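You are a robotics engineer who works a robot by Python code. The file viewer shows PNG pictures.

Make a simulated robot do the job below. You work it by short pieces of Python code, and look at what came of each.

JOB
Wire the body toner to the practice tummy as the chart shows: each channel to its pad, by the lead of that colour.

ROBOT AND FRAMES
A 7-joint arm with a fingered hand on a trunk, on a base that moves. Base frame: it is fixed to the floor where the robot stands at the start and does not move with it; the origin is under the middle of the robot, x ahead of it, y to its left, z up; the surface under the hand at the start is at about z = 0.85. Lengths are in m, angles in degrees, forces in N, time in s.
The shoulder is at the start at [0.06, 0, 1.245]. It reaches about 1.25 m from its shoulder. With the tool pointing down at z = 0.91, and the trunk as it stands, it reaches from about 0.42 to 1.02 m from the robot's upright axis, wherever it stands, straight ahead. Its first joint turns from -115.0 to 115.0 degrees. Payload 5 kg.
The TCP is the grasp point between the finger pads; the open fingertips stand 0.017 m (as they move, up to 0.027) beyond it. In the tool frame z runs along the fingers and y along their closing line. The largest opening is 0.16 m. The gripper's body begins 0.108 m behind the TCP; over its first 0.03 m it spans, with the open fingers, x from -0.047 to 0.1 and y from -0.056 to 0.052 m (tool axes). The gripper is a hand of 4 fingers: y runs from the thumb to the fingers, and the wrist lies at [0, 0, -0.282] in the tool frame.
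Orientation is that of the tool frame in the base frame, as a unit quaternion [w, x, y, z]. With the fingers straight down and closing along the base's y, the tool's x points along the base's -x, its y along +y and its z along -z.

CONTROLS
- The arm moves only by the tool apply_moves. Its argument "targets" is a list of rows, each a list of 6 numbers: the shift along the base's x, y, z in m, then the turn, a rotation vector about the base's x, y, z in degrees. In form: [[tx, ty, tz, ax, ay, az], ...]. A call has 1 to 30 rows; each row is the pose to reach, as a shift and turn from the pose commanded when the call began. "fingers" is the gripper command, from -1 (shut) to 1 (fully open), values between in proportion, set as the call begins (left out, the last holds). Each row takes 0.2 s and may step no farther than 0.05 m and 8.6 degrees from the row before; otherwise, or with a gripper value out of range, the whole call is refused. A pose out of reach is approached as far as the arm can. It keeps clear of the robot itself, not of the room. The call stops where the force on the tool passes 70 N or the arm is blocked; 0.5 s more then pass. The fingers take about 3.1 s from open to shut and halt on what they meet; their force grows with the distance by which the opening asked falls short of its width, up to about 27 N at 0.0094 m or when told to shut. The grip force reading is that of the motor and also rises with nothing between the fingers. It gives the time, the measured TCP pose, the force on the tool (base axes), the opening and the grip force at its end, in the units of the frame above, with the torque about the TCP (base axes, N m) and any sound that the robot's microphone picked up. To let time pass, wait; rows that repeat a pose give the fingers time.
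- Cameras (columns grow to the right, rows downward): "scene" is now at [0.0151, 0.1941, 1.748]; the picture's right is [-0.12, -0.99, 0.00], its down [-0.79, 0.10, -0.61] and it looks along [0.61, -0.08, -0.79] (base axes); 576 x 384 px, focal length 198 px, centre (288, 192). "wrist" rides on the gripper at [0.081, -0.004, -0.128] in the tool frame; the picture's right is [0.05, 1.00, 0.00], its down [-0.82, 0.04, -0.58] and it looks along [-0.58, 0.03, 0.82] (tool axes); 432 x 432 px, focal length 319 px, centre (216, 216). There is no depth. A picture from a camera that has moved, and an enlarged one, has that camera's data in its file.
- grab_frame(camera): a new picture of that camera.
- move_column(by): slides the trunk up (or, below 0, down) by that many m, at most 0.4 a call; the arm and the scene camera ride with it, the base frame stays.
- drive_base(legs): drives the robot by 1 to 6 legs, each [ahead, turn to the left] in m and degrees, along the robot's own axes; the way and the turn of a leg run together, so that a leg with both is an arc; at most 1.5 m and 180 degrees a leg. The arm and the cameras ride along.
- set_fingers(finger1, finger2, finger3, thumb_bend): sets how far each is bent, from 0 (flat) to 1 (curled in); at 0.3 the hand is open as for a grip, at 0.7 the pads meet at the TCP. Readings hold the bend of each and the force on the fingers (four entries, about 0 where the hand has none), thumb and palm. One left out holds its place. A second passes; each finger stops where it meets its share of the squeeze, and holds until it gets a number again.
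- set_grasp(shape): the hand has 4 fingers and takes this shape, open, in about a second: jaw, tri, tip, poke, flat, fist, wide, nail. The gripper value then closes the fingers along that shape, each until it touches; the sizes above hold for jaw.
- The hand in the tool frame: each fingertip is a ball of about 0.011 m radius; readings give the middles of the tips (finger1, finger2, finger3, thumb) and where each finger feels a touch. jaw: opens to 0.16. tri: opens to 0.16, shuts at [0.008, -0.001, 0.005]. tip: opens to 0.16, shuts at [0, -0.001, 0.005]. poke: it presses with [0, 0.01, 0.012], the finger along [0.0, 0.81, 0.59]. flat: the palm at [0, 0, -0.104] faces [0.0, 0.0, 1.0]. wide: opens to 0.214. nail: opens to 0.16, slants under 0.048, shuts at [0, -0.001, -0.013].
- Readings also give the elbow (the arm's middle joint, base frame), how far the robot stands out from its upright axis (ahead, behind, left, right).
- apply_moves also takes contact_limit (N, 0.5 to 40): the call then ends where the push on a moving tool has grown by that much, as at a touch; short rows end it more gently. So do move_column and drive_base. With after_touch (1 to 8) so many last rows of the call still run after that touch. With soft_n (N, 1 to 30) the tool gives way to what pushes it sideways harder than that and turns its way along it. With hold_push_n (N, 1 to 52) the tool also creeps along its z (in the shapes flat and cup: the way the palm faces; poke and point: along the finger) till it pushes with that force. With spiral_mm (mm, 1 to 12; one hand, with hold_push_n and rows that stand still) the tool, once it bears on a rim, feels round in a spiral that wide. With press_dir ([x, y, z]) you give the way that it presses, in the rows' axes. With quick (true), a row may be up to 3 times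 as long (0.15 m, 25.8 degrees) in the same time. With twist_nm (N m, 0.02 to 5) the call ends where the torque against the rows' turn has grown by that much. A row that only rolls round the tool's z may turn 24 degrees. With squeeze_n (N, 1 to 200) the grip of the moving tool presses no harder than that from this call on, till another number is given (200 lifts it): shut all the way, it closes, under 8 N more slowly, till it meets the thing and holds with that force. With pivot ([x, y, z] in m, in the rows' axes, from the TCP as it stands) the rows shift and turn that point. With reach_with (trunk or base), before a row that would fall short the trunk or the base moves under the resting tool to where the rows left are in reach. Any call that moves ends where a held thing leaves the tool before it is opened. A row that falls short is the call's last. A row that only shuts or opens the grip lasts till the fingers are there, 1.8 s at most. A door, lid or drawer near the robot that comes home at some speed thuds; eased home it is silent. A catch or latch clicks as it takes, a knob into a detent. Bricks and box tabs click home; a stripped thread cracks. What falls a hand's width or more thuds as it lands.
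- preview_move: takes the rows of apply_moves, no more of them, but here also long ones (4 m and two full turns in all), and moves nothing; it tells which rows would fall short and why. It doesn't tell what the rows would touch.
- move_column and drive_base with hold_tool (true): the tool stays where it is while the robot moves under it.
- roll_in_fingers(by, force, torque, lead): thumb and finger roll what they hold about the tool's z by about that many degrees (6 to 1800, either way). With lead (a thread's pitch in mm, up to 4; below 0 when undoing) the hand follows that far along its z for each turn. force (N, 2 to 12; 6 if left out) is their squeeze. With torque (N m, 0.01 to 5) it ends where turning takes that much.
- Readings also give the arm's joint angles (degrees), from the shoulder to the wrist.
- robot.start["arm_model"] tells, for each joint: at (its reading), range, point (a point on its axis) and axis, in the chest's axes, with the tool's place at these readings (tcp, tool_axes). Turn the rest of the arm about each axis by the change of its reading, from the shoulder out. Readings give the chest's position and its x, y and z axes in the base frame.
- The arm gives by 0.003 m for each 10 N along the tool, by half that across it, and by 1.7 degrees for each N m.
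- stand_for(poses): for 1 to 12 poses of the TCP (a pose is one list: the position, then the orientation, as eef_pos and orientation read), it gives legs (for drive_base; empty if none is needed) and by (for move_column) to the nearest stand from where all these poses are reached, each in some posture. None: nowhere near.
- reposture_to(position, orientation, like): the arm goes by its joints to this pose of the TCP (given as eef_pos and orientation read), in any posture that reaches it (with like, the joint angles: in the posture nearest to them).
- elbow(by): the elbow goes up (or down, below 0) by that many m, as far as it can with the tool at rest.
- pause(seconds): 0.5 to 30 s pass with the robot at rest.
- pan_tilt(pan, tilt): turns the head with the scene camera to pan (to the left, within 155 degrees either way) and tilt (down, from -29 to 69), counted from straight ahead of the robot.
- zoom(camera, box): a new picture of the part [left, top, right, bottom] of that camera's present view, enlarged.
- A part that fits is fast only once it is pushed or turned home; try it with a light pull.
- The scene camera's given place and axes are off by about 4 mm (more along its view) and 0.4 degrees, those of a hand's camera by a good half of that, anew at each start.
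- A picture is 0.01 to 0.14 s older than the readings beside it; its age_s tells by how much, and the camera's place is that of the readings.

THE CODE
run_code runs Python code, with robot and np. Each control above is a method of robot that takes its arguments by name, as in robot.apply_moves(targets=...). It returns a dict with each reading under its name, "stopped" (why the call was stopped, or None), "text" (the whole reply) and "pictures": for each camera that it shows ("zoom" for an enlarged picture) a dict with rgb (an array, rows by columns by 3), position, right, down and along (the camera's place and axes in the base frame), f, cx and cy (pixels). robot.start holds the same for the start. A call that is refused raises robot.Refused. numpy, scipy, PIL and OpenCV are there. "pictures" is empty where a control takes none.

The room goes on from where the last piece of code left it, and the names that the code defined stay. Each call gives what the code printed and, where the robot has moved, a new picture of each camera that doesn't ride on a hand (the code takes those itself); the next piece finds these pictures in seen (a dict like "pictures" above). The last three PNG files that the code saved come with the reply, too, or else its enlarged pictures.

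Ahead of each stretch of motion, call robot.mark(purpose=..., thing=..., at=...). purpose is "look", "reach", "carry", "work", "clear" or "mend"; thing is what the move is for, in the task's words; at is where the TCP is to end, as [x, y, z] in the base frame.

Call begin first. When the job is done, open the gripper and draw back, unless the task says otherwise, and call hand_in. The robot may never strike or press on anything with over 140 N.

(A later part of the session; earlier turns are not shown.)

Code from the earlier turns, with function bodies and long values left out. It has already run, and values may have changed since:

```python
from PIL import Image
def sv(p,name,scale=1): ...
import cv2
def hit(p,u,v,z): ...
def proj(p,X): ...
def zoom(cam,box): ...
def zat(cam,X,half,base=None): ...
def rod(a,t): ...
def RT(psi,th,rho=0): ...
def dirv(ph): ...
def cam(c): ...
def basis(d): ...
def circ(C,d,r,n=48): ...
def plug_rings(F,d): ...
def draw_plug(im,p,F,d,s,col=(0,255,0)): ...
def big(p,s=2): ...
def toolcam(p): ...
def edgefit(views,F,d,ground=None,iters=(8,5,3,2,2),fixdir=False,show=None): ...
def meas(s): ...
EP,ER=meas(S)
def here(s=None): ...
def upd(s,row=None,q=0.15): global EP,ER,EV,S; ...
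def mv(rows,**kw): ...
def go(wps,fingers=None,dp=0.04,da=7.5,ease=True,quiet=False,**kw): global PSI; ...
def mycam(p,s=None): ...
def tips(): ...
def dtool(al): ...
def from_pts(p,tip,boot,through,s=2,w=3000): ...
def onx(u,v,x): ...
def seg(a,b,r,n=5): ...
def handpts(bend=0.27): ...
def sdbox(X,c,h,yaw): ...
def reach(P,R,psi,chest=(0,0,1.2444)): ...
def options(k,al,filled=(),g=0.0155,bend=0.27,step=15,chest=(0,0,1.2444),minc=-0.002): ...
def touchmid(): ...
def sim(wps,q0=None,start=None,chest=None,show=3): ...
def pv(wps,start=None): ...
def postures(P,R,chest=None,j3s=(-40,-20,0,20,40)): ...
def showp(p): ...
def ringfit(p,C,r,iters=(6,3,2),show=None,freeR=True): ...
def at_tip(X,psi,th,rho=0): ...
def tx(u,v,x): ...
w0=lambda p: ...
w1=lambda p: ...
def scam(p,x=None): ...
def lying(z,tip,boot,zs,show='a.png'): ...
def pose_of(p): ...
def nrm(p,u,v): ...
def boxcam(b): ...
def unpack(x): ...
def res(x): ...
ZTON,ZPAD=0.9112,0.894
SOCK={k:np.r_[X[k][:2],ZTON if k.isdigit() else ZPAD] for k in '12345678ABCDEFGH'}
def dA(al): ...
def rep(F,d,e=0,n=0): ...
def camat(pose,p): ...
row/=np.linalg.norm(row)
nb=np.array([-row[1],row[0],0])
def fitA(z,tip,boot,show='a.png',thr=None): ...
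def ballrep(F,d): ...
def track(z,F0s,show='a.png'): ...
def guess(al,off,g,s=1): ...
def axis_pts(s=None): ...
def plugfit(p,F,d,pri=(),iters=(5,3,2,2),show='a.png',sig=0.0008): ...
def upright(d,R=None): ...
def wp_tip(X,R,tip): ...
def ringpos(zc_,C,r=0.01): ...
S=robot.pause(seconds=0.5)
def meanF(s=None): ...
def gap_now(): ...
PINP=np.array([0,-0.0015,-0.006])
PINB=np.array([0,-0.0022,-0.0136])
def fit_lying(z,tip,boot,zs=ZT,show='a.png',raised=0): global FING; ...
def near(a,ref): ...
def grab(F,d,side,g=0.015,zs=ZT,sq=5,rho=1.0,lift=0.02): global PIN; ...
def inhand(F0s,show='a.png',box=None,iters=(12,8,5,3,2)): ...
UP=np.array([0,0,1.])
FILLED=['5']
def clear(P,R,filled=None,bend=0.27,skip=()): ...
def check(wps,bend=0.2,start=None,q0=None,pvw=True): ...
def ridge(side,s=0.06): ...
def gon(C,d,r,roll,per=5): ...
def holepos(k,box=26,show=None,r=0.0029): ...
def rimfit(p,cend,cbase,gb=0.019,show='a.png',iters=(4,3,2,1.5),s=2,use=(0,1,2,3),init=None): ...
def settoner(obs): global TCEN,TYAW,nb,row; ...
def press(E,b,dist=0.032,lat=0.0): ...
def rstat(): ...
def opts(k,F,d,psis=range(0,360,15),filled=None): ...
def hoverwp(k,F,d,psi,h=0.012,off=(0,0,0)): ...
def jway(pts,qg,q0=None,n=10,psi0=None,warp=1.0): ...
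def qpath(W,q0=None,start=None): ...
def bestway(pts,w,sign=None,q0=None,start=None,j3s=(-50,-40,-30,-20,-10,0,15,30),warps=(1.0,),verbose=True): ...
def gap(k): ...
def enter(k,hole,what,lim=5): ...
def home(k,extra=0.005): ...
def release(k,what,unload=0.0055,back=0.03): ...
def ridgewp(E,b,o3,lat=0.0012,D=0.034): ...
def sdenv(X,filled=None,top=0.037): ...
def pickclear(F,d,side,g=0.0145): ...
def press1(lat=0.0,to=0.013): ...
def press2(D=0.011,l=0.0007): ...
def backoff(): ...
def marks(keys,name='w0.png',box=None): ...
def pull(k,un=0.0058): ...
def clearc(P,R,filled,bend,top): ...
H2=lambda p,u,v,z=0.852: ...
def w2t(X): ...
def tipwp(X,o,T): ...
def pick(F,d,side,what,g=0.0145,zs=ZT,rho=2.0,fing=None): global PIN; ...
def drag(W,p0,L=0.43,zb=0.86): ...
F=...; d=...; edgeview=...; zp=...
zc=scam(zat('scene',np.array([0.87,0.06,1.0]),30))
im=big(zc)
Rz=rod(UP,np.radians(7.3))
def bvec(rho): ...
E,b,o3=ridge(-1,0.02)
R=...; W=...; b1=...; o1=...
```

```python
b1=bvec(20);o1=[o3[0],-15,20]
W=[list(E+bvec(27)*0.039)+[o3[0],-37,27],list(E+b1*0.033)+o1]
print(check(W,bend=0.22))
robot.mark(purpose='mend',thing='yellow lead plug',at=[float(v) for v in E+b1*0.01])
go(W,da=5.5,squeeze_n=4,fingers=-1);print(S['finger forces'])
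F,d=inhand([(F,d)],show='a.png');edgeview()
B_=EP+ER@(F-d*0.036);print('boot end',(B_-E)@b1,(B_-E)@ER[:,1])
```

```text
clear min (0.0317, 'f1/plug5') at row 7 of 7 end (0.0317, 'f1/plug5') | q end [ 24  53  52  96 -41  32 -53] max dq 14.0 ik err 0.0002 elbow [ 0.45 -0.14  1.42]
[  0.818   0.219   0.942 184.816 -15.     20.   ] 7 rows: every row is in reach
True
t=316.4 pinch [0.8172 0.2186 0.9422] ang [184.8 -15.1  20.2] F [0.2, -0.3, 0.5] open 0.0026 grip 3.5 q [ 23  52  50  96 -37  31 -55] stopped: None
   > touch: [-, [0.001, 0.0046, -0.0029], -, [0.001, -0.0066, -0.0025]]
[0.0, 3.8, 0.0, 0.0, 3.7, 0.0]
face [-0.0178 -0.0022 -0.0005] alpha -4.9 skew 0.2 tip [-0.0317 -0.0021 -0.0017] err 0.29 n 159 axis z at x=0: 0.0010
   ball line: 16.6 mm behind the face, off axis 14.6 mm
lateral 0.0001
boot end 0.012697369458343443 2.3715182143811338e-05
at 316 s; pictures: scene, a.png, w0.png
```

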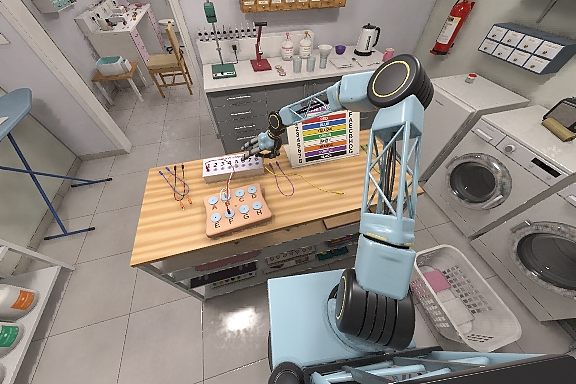

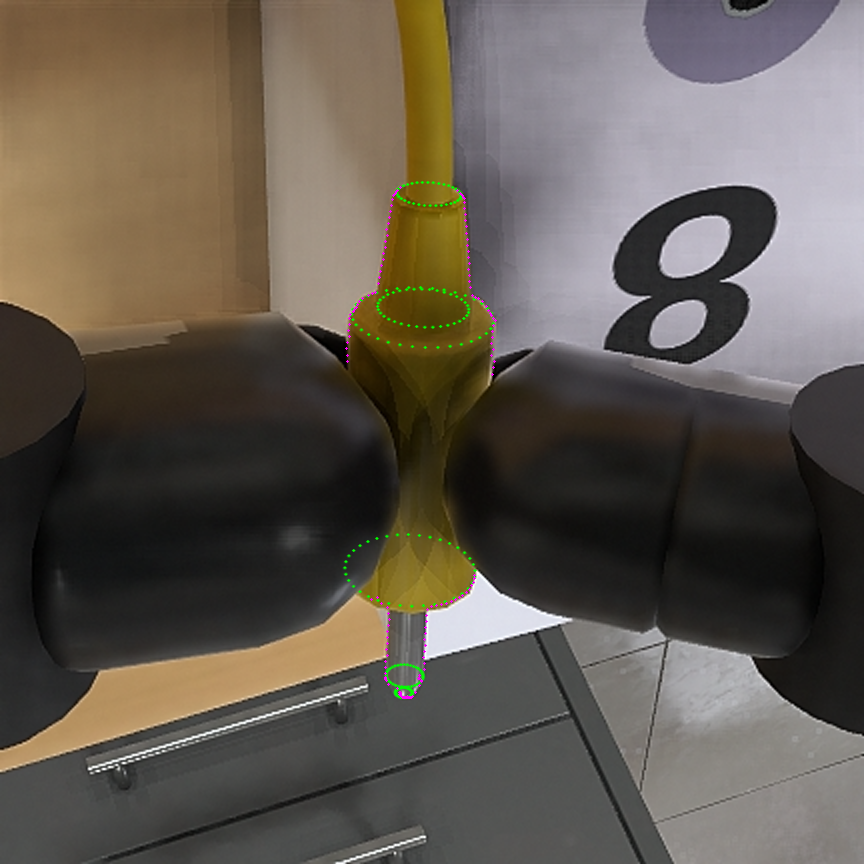

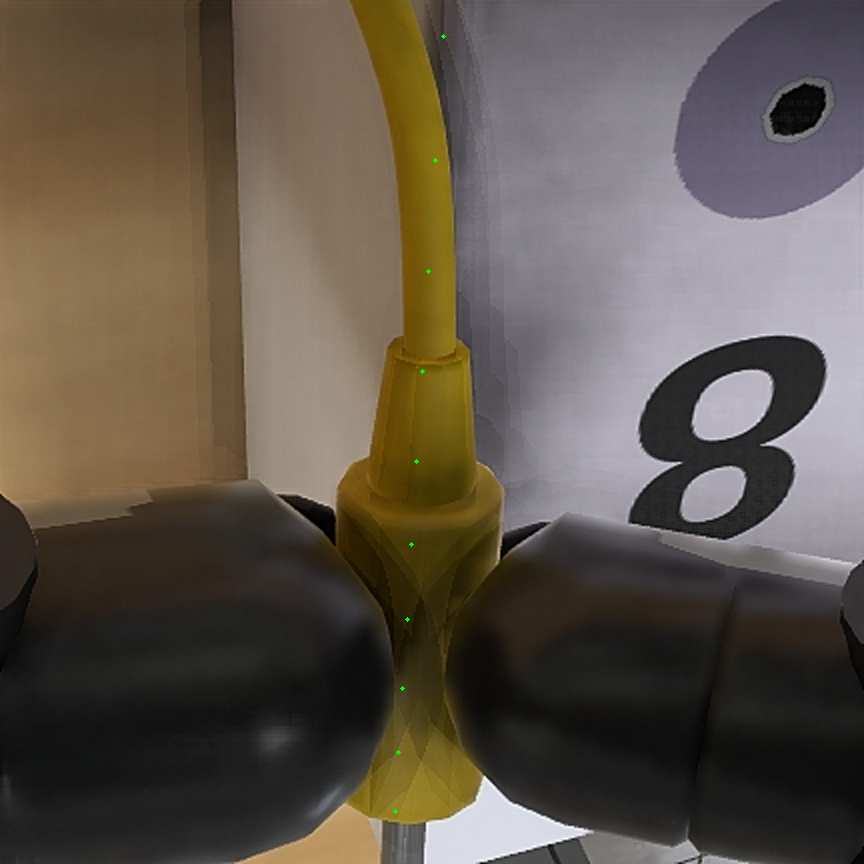

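```python
b=b1;y=ER[:,1]
mv([list(-b*t+y*0.001*min(1,t/0.008)) for t in (0.004,0.008,0.011,0.014,0.016,0.018,0.020,0.022,0.022,0.022)],fingers=-1,squeeze_n=2.5);upd(S);rstat()
F,d=inhand([guess(12,0.009,0.017,-1),guess(5,0.012,0.017,-1)],show='a.png')
```

```text
force b 9.2 y 0.2 lateral 0.0019 from E 0.0147 [None, [0.0, 0.0045, -0.0071], None, [-0.0014, -0.0072, -0.0068]] 0.0038 [0.1, 7.0, 0.1, 0.0, 7.5, 0.0]
face [-0.0168 -0.0015  0.0003] alpha 14.5 skew 1.0 tip [-0.0303 -0.0013  0.0038] err 0.21 n 120 axis z at x=0: -0.0040
   ball line: 19.7 mm behind the face, off axis 9.3 mm
at 319 s; pictures: scene, a.png
```

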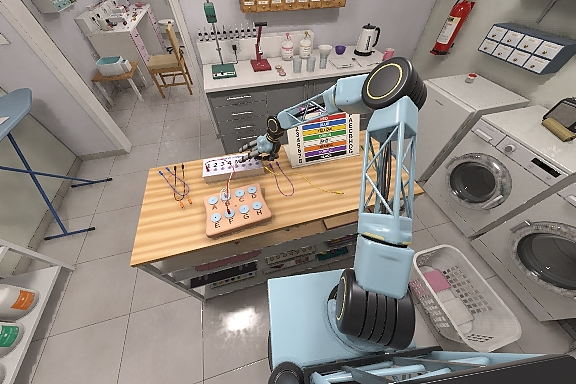

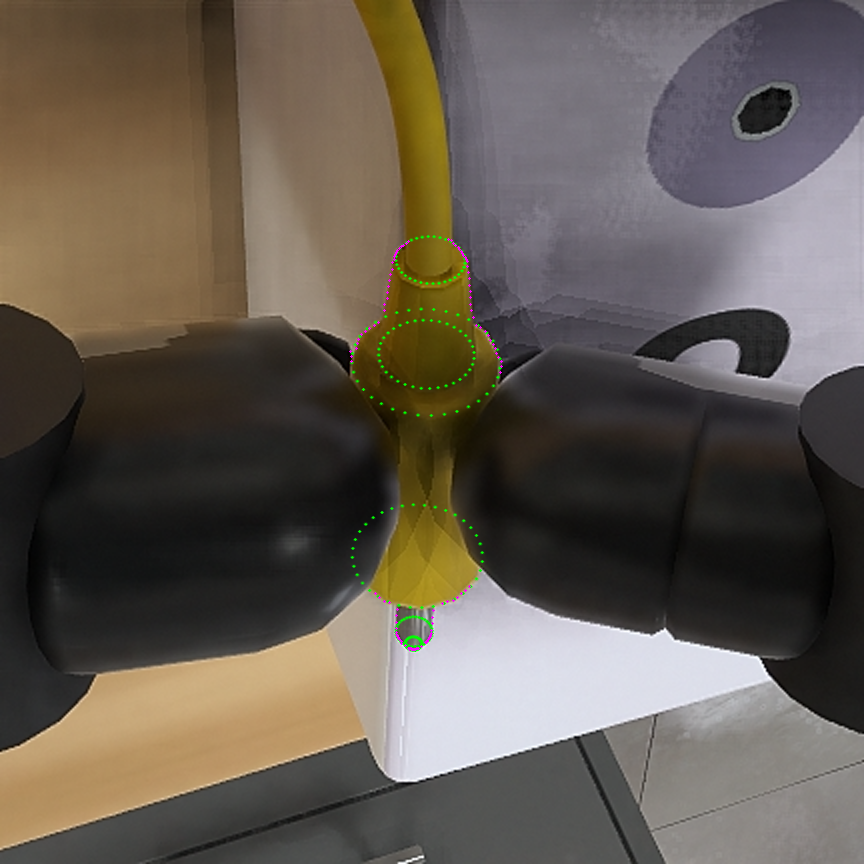

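```python
mv([[0,0,0],[0,0,0],list(-b*0.0005+nb*0.0015),list(-b*0.001+nb*0.003)],fingers=-0.87);upd(S);print(S['opening']);rstat()
mv([[0,0,0]]*2,fingers=-1,squeeze_n=3.5);upd(S);rstat()
F,d=inhand([guess(15,0.004,0.017,-1),(F,d)],show='a.png')
```

```text
0.0105
force b 3.0 y 1.1 lateral 0.0017 from E 0.0092 [None, [0.004, 0.008, -0.0025], None, None] 0.0105 [0.0, 2.4, 0.0, 0.0, 0.2, 0.0]
force b 1.7 y 0.9 lateral 0.0015 from E 0.0092 [None, [0.0002, 0.0066, -0.009], None, [0.0019, -0.0057, -0.012]] 0.0085 [0.0, 4.1, 0.0, 0.0, 2.9, 0.1]
face [-0.0169  0.0011 -0.004 ] alpha 16.5 skew 4.0 tip [-0.0303  0.0021 -0.0001] err 0.22 n 127 axis z at x=0: -0.0090
   ball line: 19.0 mm behind the face, off axis 4.4 mm
at 323 s; pictures: scene, a.png
```

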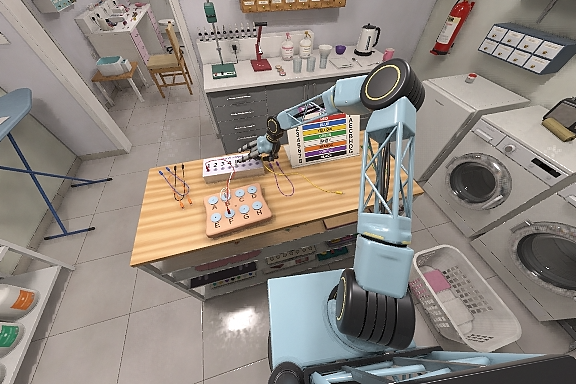

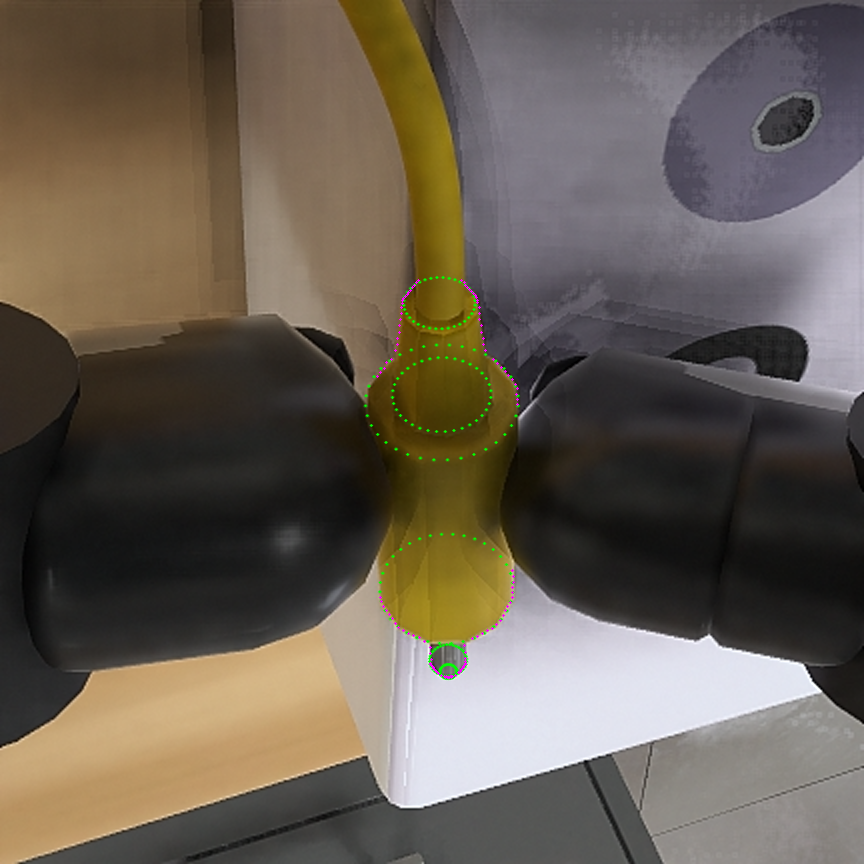

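```python
E,b,o3=ridge(-1,0.022)
W=[list(E+bvec(24)*0.02)+[o3[0],-22,22],list(E+bvec(31)*0.025)+[o3[0],-38,29],ridgewp(E,b,o3,lat=0.0008,D=0.023)]
print(check(W,bend=0.22))
robot.mark(purpose='work',thing='yellow lead plug',at=[float(v) for v in E+b*0.007])
go(W,da=5.5,squeeze_n=5,fingers=-1);print(S['finger forces'])
F,d=inhand([(F,d)],show='a.png');edgeview()
```

```text
clear min (0.024, 'f1/toner') at row 1 of 7 end (0.0291, 'th/toner') | q end [  3  46  15 118 -24 -47 -42] max dq 14.0 ik err 0.0001 elbow [ 0.45 -0.01  1.46]
[  0.82    0.214   0.928 184.816 -55.     45.   ] 7 rows: every row is in reach
True
t=325.4 pinch [0.8199 0.2142 0.9284] ang [184.8 -55.   45. ] F [0.4, 0.1, 0.0] open 0.0082 grip 3.2 q [  5  46  17 118 -23 -46 -44] stopped: None
   > touch: [-, [-0.0001, 0.0058, -0.0109], -, [0.002, -0.0054, -0.0118]]
[0.0, 2.8, 0.1, 0.0, 3.0, 0.1]
face [-0.0154  0.0008 -0.0045] alpha 19.5 skew 4.6 tip [-0.0285  0.0019  0.0001] err 0.26 n 119 axis z at x=0: -0.0100
   ball line: 17.5 mm behind the face, off axis 3.4 mm
lateral 0.0009
at 325 s; pictures: scene, a.png, w0.png
```

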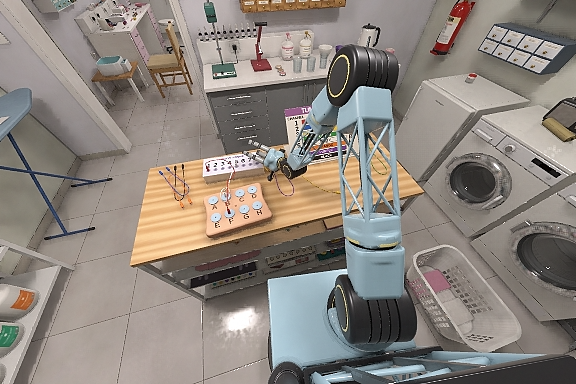

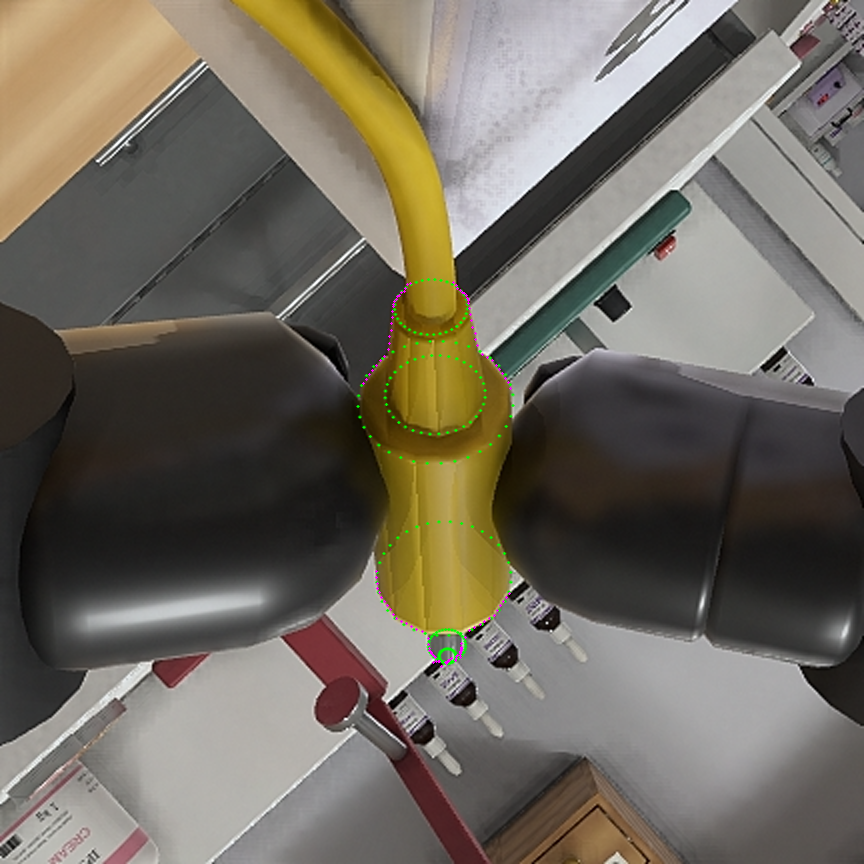

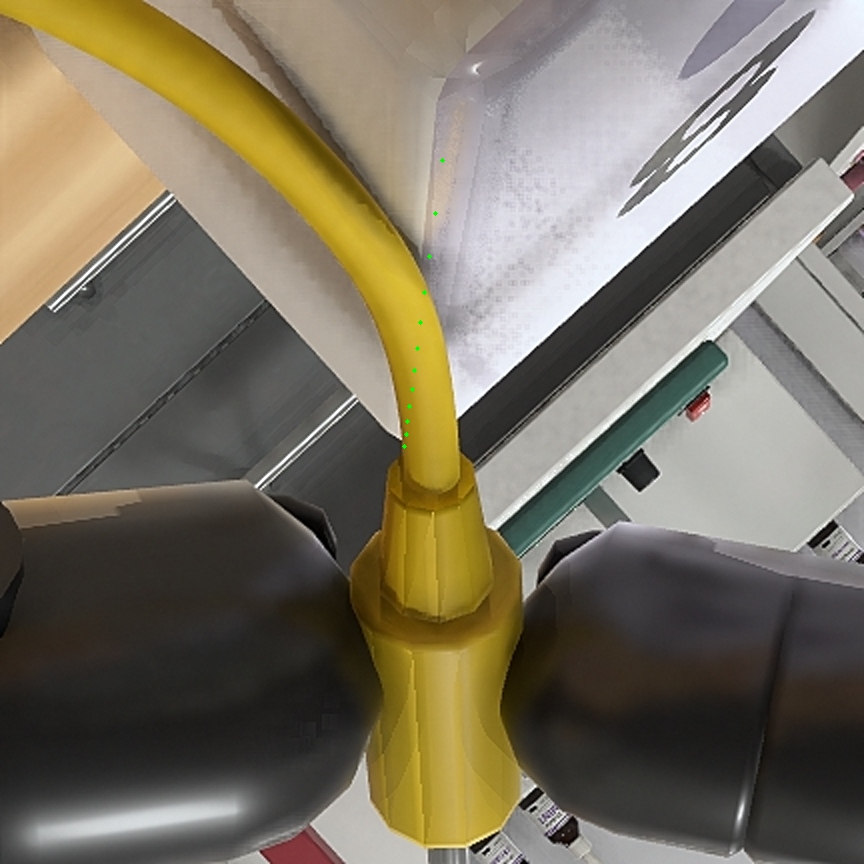

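```python
y=ER[:,1]
mv([list(-b*t+y*l+nb*a) for t,l,a in ((0.003,-0.0005,0),(0.006,-0.0008,0.0003),(0.008,-0.0008,0.001),(0.010,-0.0008,0.002),(0.012,-0.0008,0.003),(0.014,-0.0008,0.0035),(0.016,-0.0006,0.0035),(0.018,-0.0005,0.0035),(0.018,-0.0005,0.0035),(0.018,-0.0005,0.0035))],fingers=-1,squeeze_n=4);upd(S);rstat()
zz=zoom('wrist',[176,166,256,246]); sv(zz,'w0.png',2)
```

```text
force b 8.2 y -1.0 lateral -0.0007 from E 0.0104 [None, [0.0026, 0.0046, -0.0121], None, [0.0035, -0.0061, -0.0128]] 0.0087 [0.0, 4.0, 0.1, 0.0, 6.1, 0.0]
at 328 s; pictures: scene, w0.png
```

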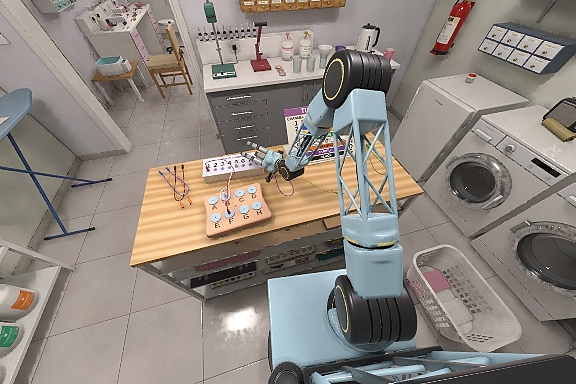

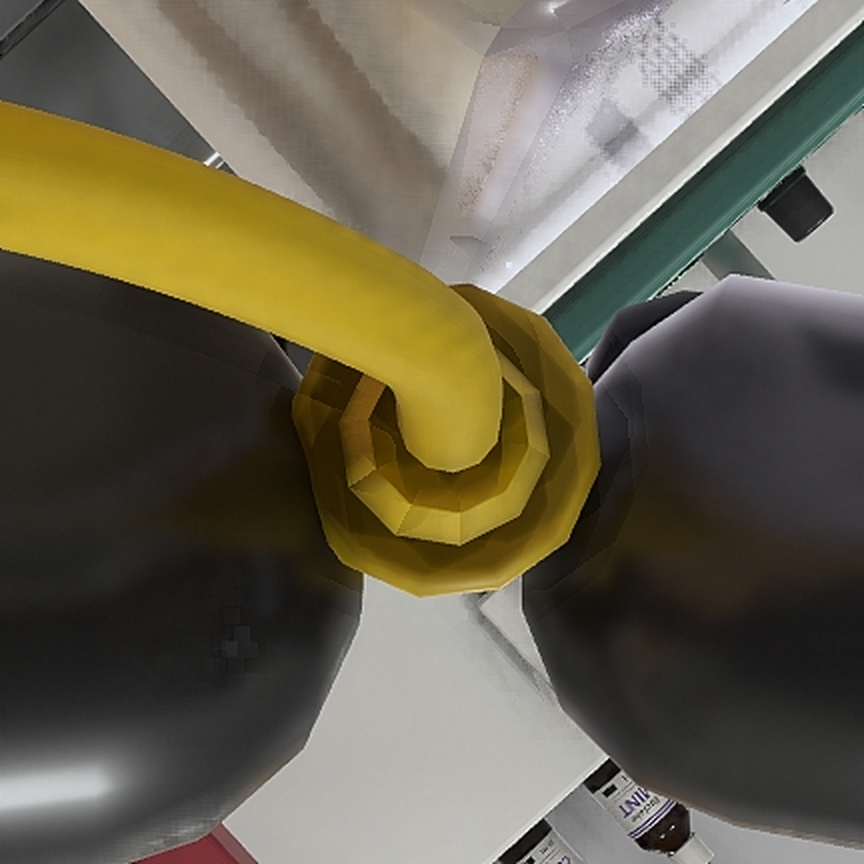

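```python
F,d=rimfit(toolcam(zz),(449,435),(446,443),gb=0.018,iters=(3,2,1.5,1.5))
```

```text
score 53 radii [0.0028 0.0039 0.006  0.006 ]
face [-0.0071 -0.0006  0.0043] alpha 55.0 skew 0.9 tip [-0.0151 -0.0004  0.0157] err 0.00 n 0 axis z at x=0: -0.0058
   ball line: 18.7 mm behind the face, off axis 4.4 mm
   world dir [0.9953 0.0958 0.0135]
at 328 s; pictures: a.png
```

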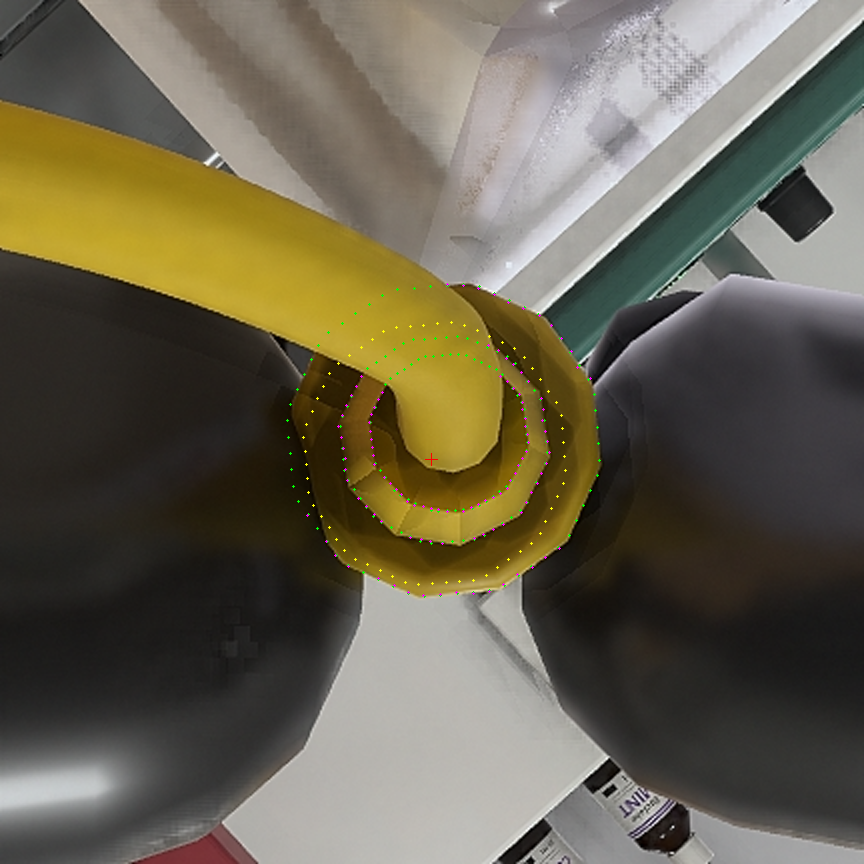

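```python
mv([list(-b*t+y*0.0004+nb*a) for t,a in ((0.0015,-0.001),(0.003,-0.002),(0.004,-0.0035),(0.004,-0.004),(0.004,-0.004))],fingers=-1,squeeze_n=2.5);upd(S);rstat()
if (here()[:3]-E)@b<0.0092: backoff()
zz=zoom('wrist',[176,166,256,246]); sv(zz,'w0.png',2)
```

```text
force b 8.8 y -0.9 lateral -0.0003 from E 0.0063 [None, [0.0, 0.0058, -0.0123], None, [0.006, -0.0077, -0.0033]] 0.0087 [0.1, 3.3, 0.1, 0.0, 8.2, 0.0]
force b 0.6 y -0.8 lateral 0.0009 from E 0.0262 [None, [0.0, 0.0059, -0.0111], None, [-0.0013, -0.0064, -0.0137]] 0.007 [0.0, 8.1, 0.0, 0.0, 8.3, 0.0]
at 330 s; pictures: scene, w0.png
```

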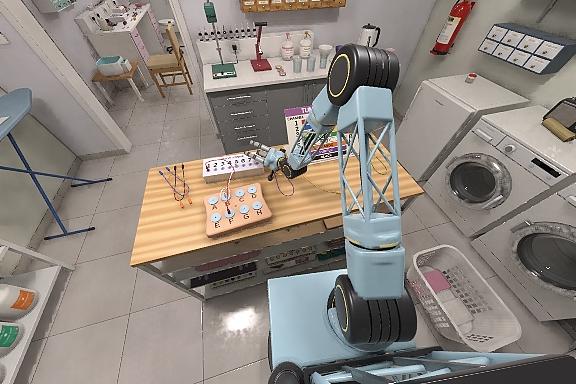

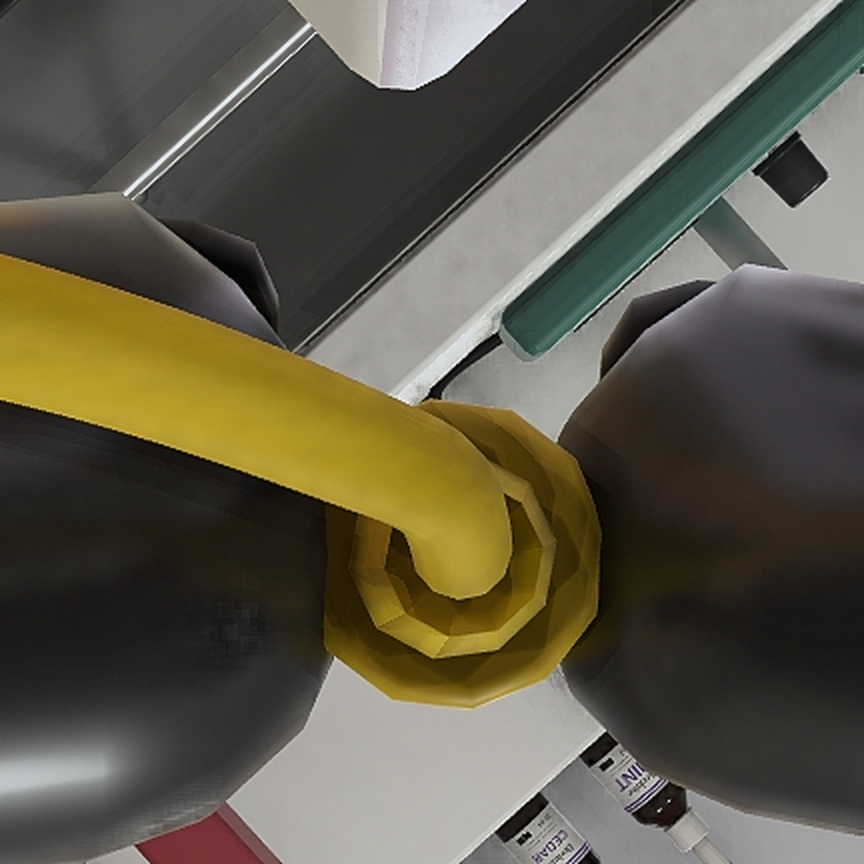

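```python
F,d=rimfit(toolcam(zz),(460,560),(452,556),gb=0.019,iters=(3,2,1.5,1.5))
opts('E',F,d)
Y2=H2(zp,455,548,0.856);print(Y2)
w=hoverwp('E',F,d,292,0.014)
W=bestway([[0.77,0.2,0.985],[0.6,0.2,1.02],[0.48,0.33,1.03],[0.48,0.44,0.99]],w,sign=1,warps=(0.6,0.8,1,1.25),j3s=(-40,-30,-20,-10,0,15,30))
print(drag(W,Y2)[-1]);q=sim(W); print(check(W,bend=0.28))
```

```text
score 58 radii [0.0028 0.0039 0.006  0.006 ]
face [-0.0119 -0.0006  0.0037] alpha 55.1 skew -0.3 tip [-0.0199 -0.0007  0.0152] err 0.00 n 0 axis z at x=0: -0.0133
   ball line: 21.0 mm behind the face, off axis 0.2 mm
   world dir [ 0.9965  0.0832 -0.0046]
E 165:-2(th/plugF) 195:0(th/plugF) 210:8(th/plugF) 225:17(f3/tummy) 240:5(f3/tummy) 270:1(f3/tummy) 285:8(f3/tummy) 300:10(f3/tummy) 315:4(f3/tummy)
[ 0.5906 -0.1212  0.856 ]
cost 595 aim [ -57   42    0   97  -30   67 -126] warp 0.6 ends [ -34   48   34   97  -51   79 -111] rows 23 max dq 6 psi 292
cost 598 aim [ -65   43  -10   97  -24   64 -131] warp 0.6 ends [ -36   46   30   97  -48   77 -113] rows 23 max dq 7 psi 292
cost 601 aim [ -47   43   15   97  -39   71 -119] warp 0.6 ends [ -30   50   40   97  -54   82 -109] rows 23 max dq 6 psi 292
[0.5556 0.0339]
1 [  0.82   0.21   0.94 186.49 -53.95  38.06] [  3  43  14 119 -24 -41 -47] 0.0000 elbow [ 0.43 -0.01  1.48]
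4 [  0.79   0.2    0.97 193.18 -48.25  18.96] [ -2  35  10 119 -28 -24 -56] 0.0000 elbow [0.38 0.02 1.53]
7 [  0.75   0.2    0.99 202.47 -39.34   2.15] [ -7  27   8 121 -34  -8 -64] 0.0000 elbow [0.32 0.04 1.57]
10 [  0.67   0.2    1.01 215.94 -26.1  -10.01] [ -5  20  16 125 -41  10 -71] 0.0000 elbow [0.27 0.03 1.59]
13 [  0.58   0.2    1.02 233.63  -9.98 -15.89] [ -2  16  26 128 -39  27 -85] 0.0000 elbow [0.24 0.03 1.61]
16 [  0.51   0.26   1.03 254.72   3.96 -15.91] [ -8  16  33 127 -39  40 -94] 0.0000 elbow [0.23 0.05 1.61]
19 [  0.48   0.35   1.03 275.65  16.61 -12.58] [ -18   24   37  119  -44   56 -100] 0.0000 elbow [0.28 0.1  1.58]
22 [  0.48   0.44   0.98 290.48  30.14  -4.15] [ -31   41   36  102  -49   74 -108] 0.0000 elbow [0.35 0.21 1.49]
23 [  0.5    0.45   0.94 292.    34.89   0.29] [ -34   48   34   97  -51   79 -111] 0.0000 elbow [0.37 0.24 1.45]
clear min (0.0208, 'f3/tummy') at row 23 of 23 end (0.0208, 'f3/tummy') | q end [ -34   48   34   97  -51   79 -111] max dq 6.0 ik err 0.0000 elbow [0.37 0.24 1.45]
[  0.498   0.451   0.943 292.     34.894   0.292] 23 rows: every row is in reach
True
at 330 s; pictures: scene, a.png
```

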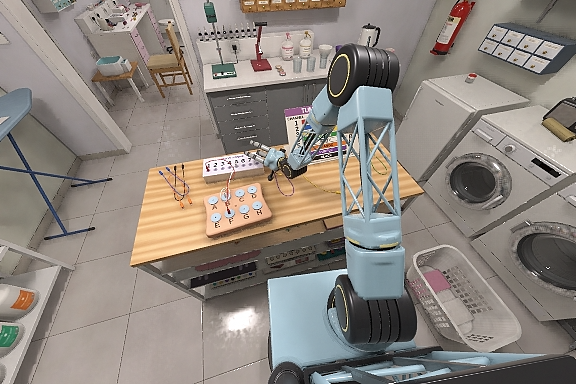

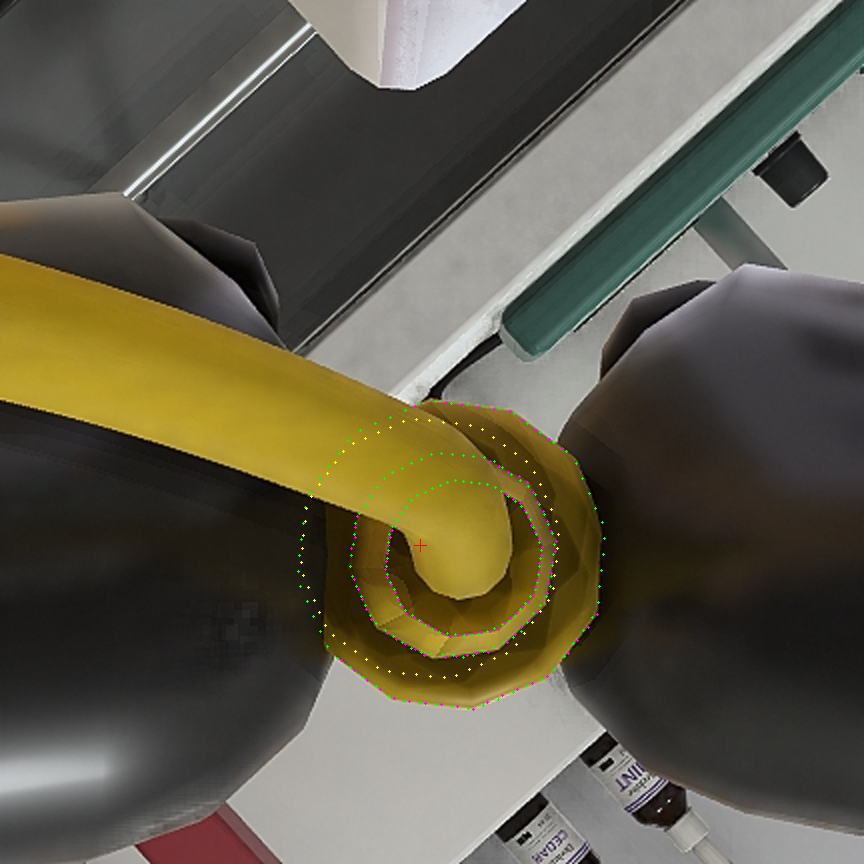

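```python
robot.mark(purpose='carry',thing='yellow lead plug to pad E',at=[float(v) for v in w[:3]])
go(W); print(S['finger forces'])
zz=zoom('wrist',[176,166,256,246]); sv(zz,'w1.png',2);F,d=rimfit(toolcam(zz),None,None,gb=0.021,init=(F,d),iters=(4,3,2,1.5))
p=marks('ABCDEFGH')
```

```text
t=335.8 pinch [0.497  0.4503 0.9422] ang [292.   34.7   0.1] F [0.2, 0.3, -0.5] open 0.007 grip 8.4 q [ -36   46   31   97  -49   77 -112] stopped: None
   > touch: [-, [-0.0005, 0.0058, -0.0128], -, [0.0001, -0.006, -0.014]]
[0.0, 9.0, 0.0, 0.0, 9.0, 0.1]
score 60 radii [0.0028 0.004  0.006  0.006 ]
face [-0.0123 -0.0009  0.0035] alpha 54.1 skew -1.1 tip [-0.0205 -0.0011  0.0149] err 0.00 n 0 axis z at x=0: -0.0135
   ball line: 21.1 mm behind the face, off axis 0.1 mm
   world dir [ 0.0086  0.0255 -0.9996]
at 336 s; pictures: scene, w1.png, a.png, w0.png
```

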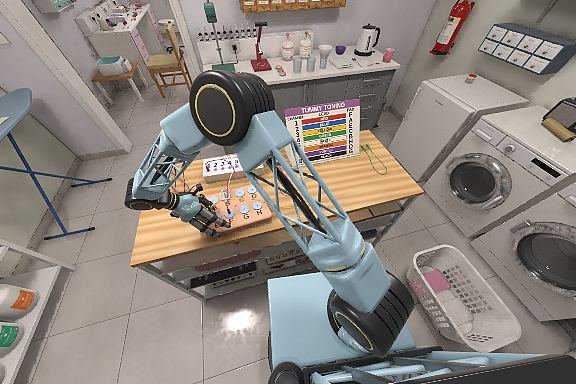

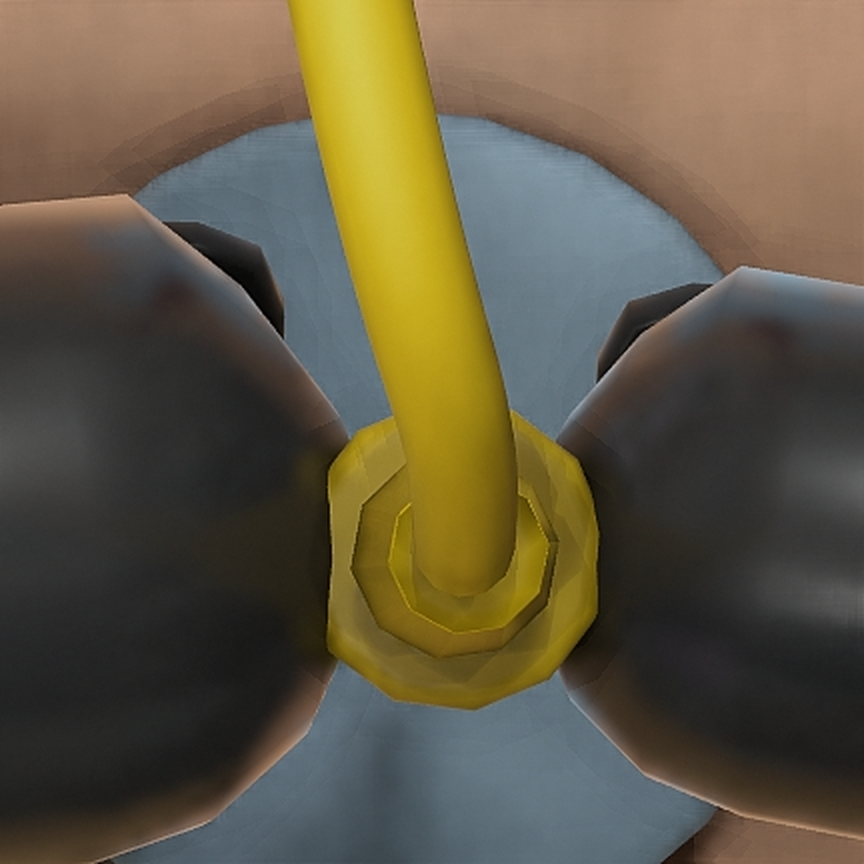

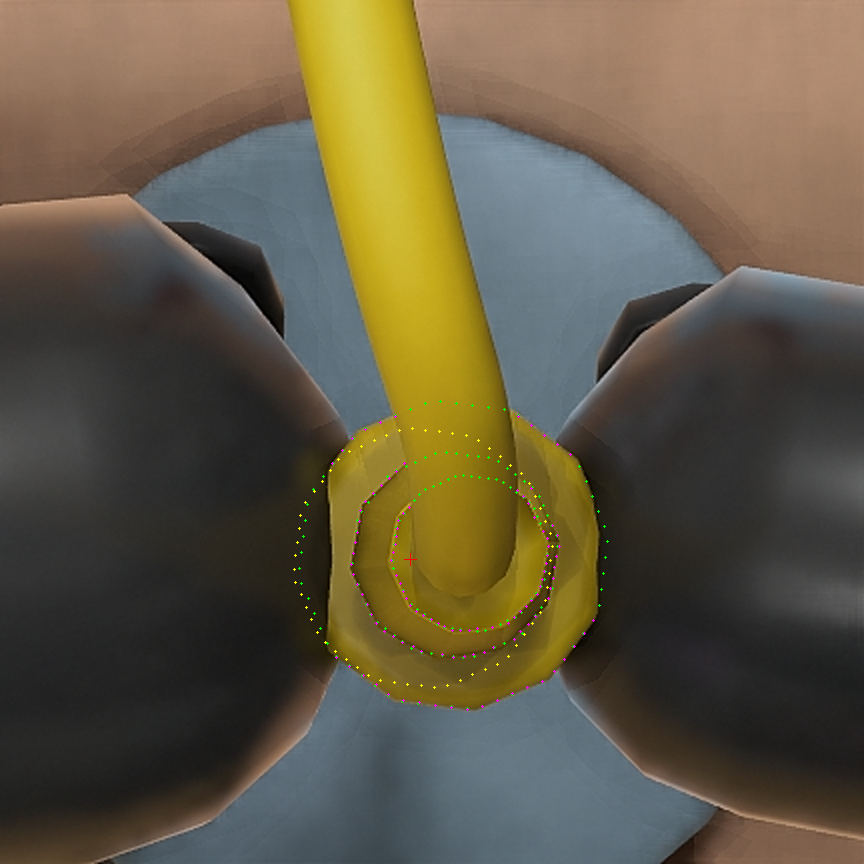

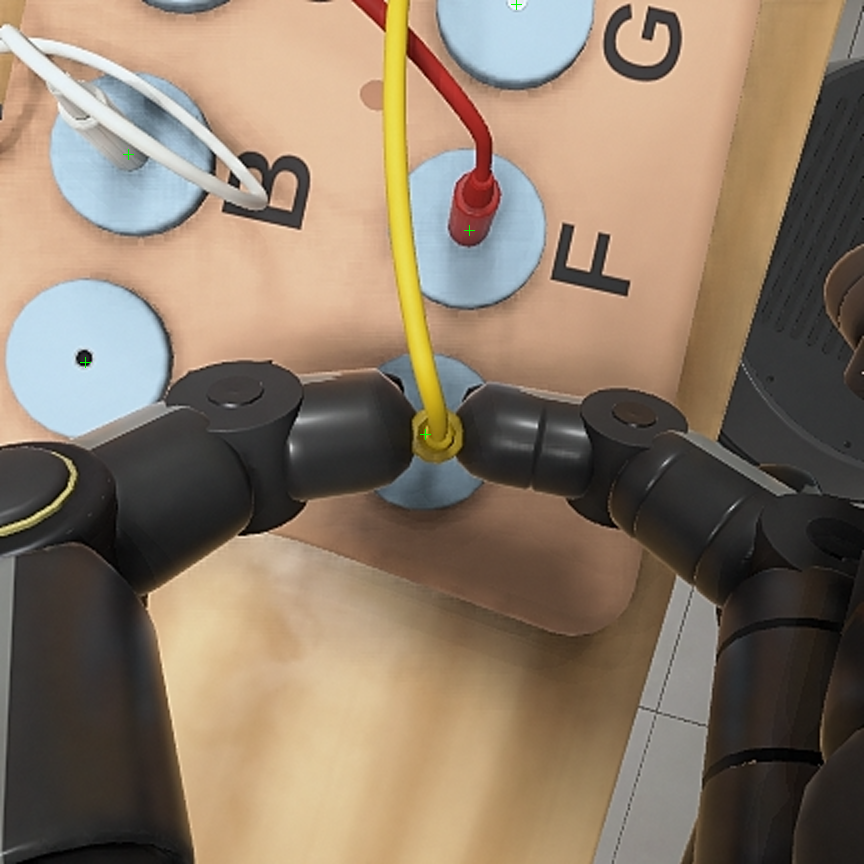

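```python
off=hit(p,84.5/2,358.3/2,ZPAD)-SOCK['A'];print(off)
hole=SOCK['E']+off
def insert(k,hole,what):
    enter(k,hole,what)
    if gap(k)>10.5: print('not in');return False
    home(k,extra=0.0055);return True
if insert('E',hole,'yellow plug into pad E'):
    zz=zoom('wrist',[176,166,256,246]); F2,d2=rimfit(toolcam(zz),None,None,gb=0.021,init=(F,d),iters=(4,3,2,1.5)); print(EP+ER@F2)
```

```text
[ 0.0007 -0.001   0.    ]
tip off [-0.2  0.1  4. ]
stopped face above 5.7 mm side [0.6 1.6] F [-1.9, -1.3, 0.8] [0.1, 17.4, 0.0, 0.0, 15.8, 0.1] [None, [-0.001, 0.0063, -0.0113], None, [0.0004, -0.0063, -0.014]] False
stopped face above 1.3 F [-1.5, -0.9, -1.0] snap False
pressed [-1.1  -2.11  8.4 ] face above -0.0 True [0.1, 24.4, 0.0, 0.1, 22.6, 0.1] [None, [-0.002, 0.0064, -0.0097], None, [-0.001, -0.0057, -0.0136]] [0.27, 0.74, 0.27, 0.86]
score 26 radii [0.0028 0.0039 0.006  0.006 ]
face [-0.0122 -0.0007  0.0018] alpha 52.5 skew -0.4 tip [-0.0207 -0.0008  0.0129] err 0.00 n 0 axis z at x=0: -0.0141
   ball line: 19.6 mm behind the face, off axis -0.3 mm
   world dir [-0.0165  0.02   -0.9997]
[0.4956 0.4513 0.8954]
at 342 s; pictures: scene, a.png
```

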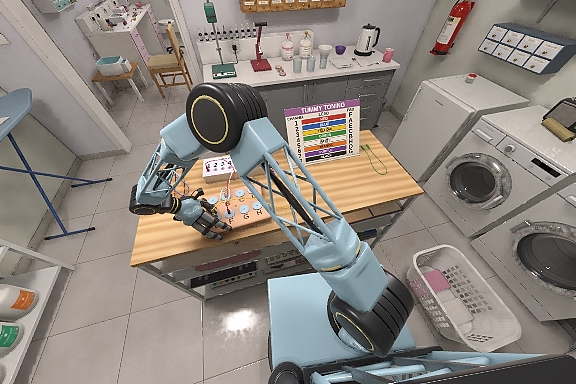

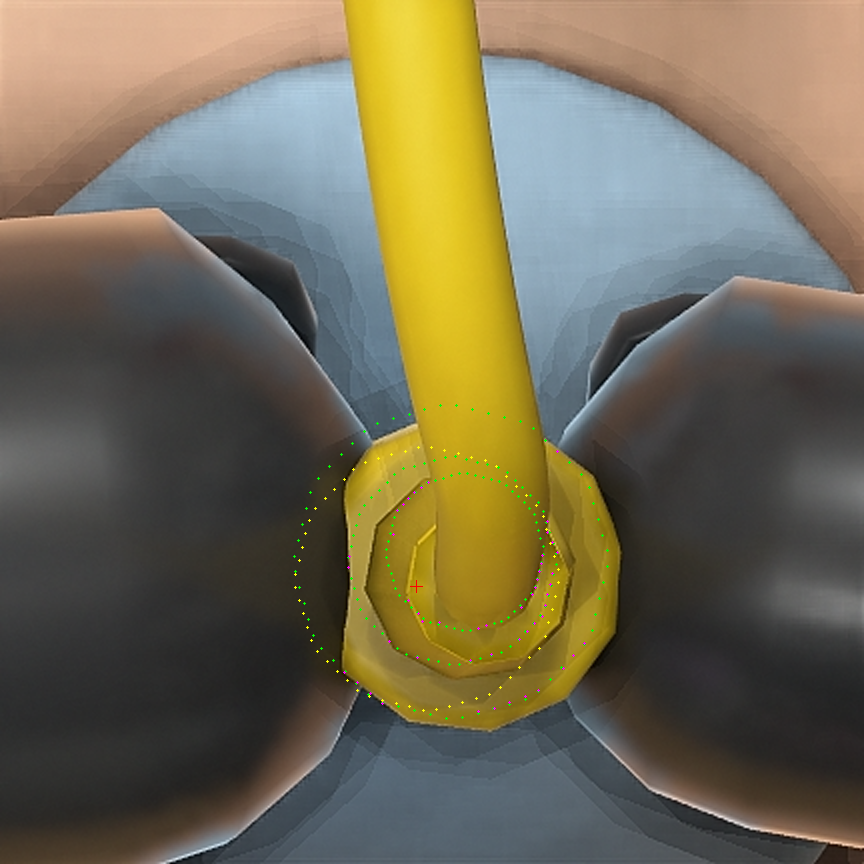

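```python
def topup(k):
    for _ in range(2):
        if meanF()[2]<12.3:
            e=(14.5-meanF()[2])*0.00048;mv([[0,0,-e*0.6],[0,0,-e],[0,0,-e],[0,0,-e]]);upd(S);print('pressed',meanF(),'face above %.1f'%gap(k),'snap' in S['text'],S.get('touch'))
def finish(k,what):
    topup(k);g0=gap(k);ok=pull(k,un=meanF()[2]*0.00045)
    if ok and gap(k)-g0<1.8: release(k,what,unload=0)
    else: print('CHECK')
finish('E','yellow plug in pad E')
zr=scam(zat('scene',np.array([0.56,0.08,0.86]),30)); sv(zr,'s1.png',2)
```

```text
pressed [-0.89 -3.7  13.62] face above -1.1 False [None, [-0.0018, 0.0057, -0.0097], None, [-0.0004, -0.0059, -0.0128]]
pull from 0.7 N: stopped in row 6: the force on the tool changed by as much as was asked; the commanded pose now lies on the row's line, as far along as the tool got [-0.1, -0.5, -1.4] rose 1.5
open 0.0224 [-0.4, -0.5, 0.1] [0.0, 0.0, 0.0, 0.0, 0.0, 0.0]
at 347 s; pictures: scene, s1.png
```

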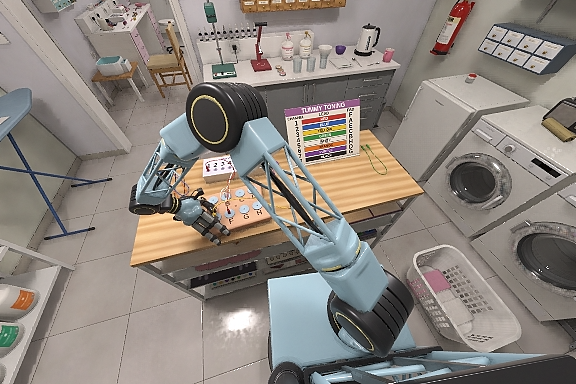

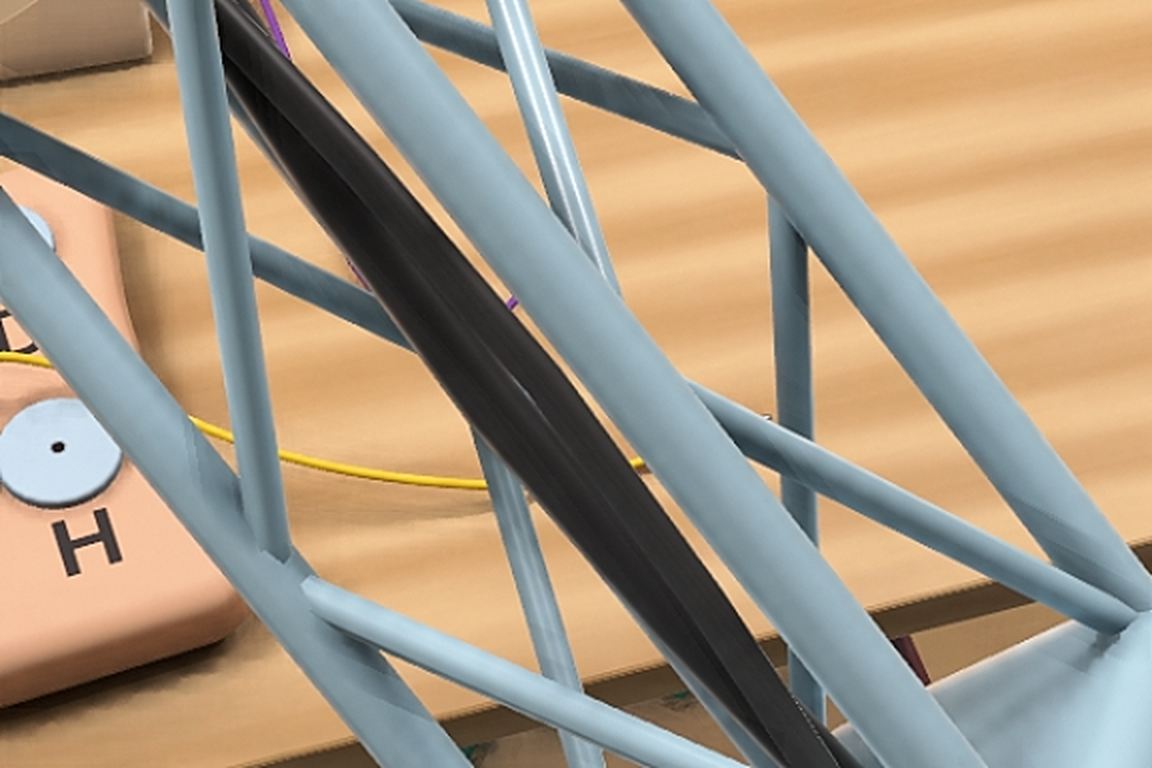

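```python
t_=H2(zr,770,417,0.856);c_=H2(zr,640,464,0.856);dd=(t_-c_)/np.linalg.norm(t_-c_);ph=np.degrees(np.arctan2(dd[1],dd[0]))%360;G=t_-dd*0.0285;print(t_,c_,ph,G)
def away(h=None,turn=-8):
    h=here();bk=-ER[:,2]
    return [list(h[:3]+bk*0.025)+list(h[3:]),list(h[:3]+bk*0.06+[0,0,0.02])+[h[3]+turn,h[4]-8,h[5]]]
PIN=PINP
W=away()+[[0.50,0.36,1.05,230,8,0],[0.53,0.12,0.99,145,0,1],[G[0],G[1],0.895,ph-180,0,1.2]]
if check(W,bend=0.02):
    robot.mark(purpose='reach',thing='yellow lead, second plug',at=[float(G[0]),float(G[1]),0.86])
    go(W)
    z=mycam(zoom('wrist',[136,96,296,256])); sv(z,'w0.png',2)
    zp=scam(zat('scene',np.array([0.56,0.38,0.894]),24)); sv(zp,'s0.png',2)
```

```text
[0.5418 0.003  0.856 ] [0.527  0.0558 0.856 ] 285.63595023811956 [0.5341 0.0305 0.856 ]
clear min (0.0173, 'f2/plugE') at row 1 of 27 end (0.0454, 'f1/table') | q end [ -4  25   0 132   1  22 -13] max dq 5.0 ik err 0.0000 elbow [0.31 0.02 1.58]
[  0.534   0.03    0.895 105.636   0.      1.2  ] 27 rows: every row is in reach
t=353.6 pinch [0.5339 0.0303 0.8948] ang [105.5   0.    1.1] F [0.0, -0.4, 0.3] open 0.0224 grip 0.1 q [ -4  25   0 132   1  22 -13] stopped: None
at 354 s; pictures: scene, w0.png, s0.png
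```

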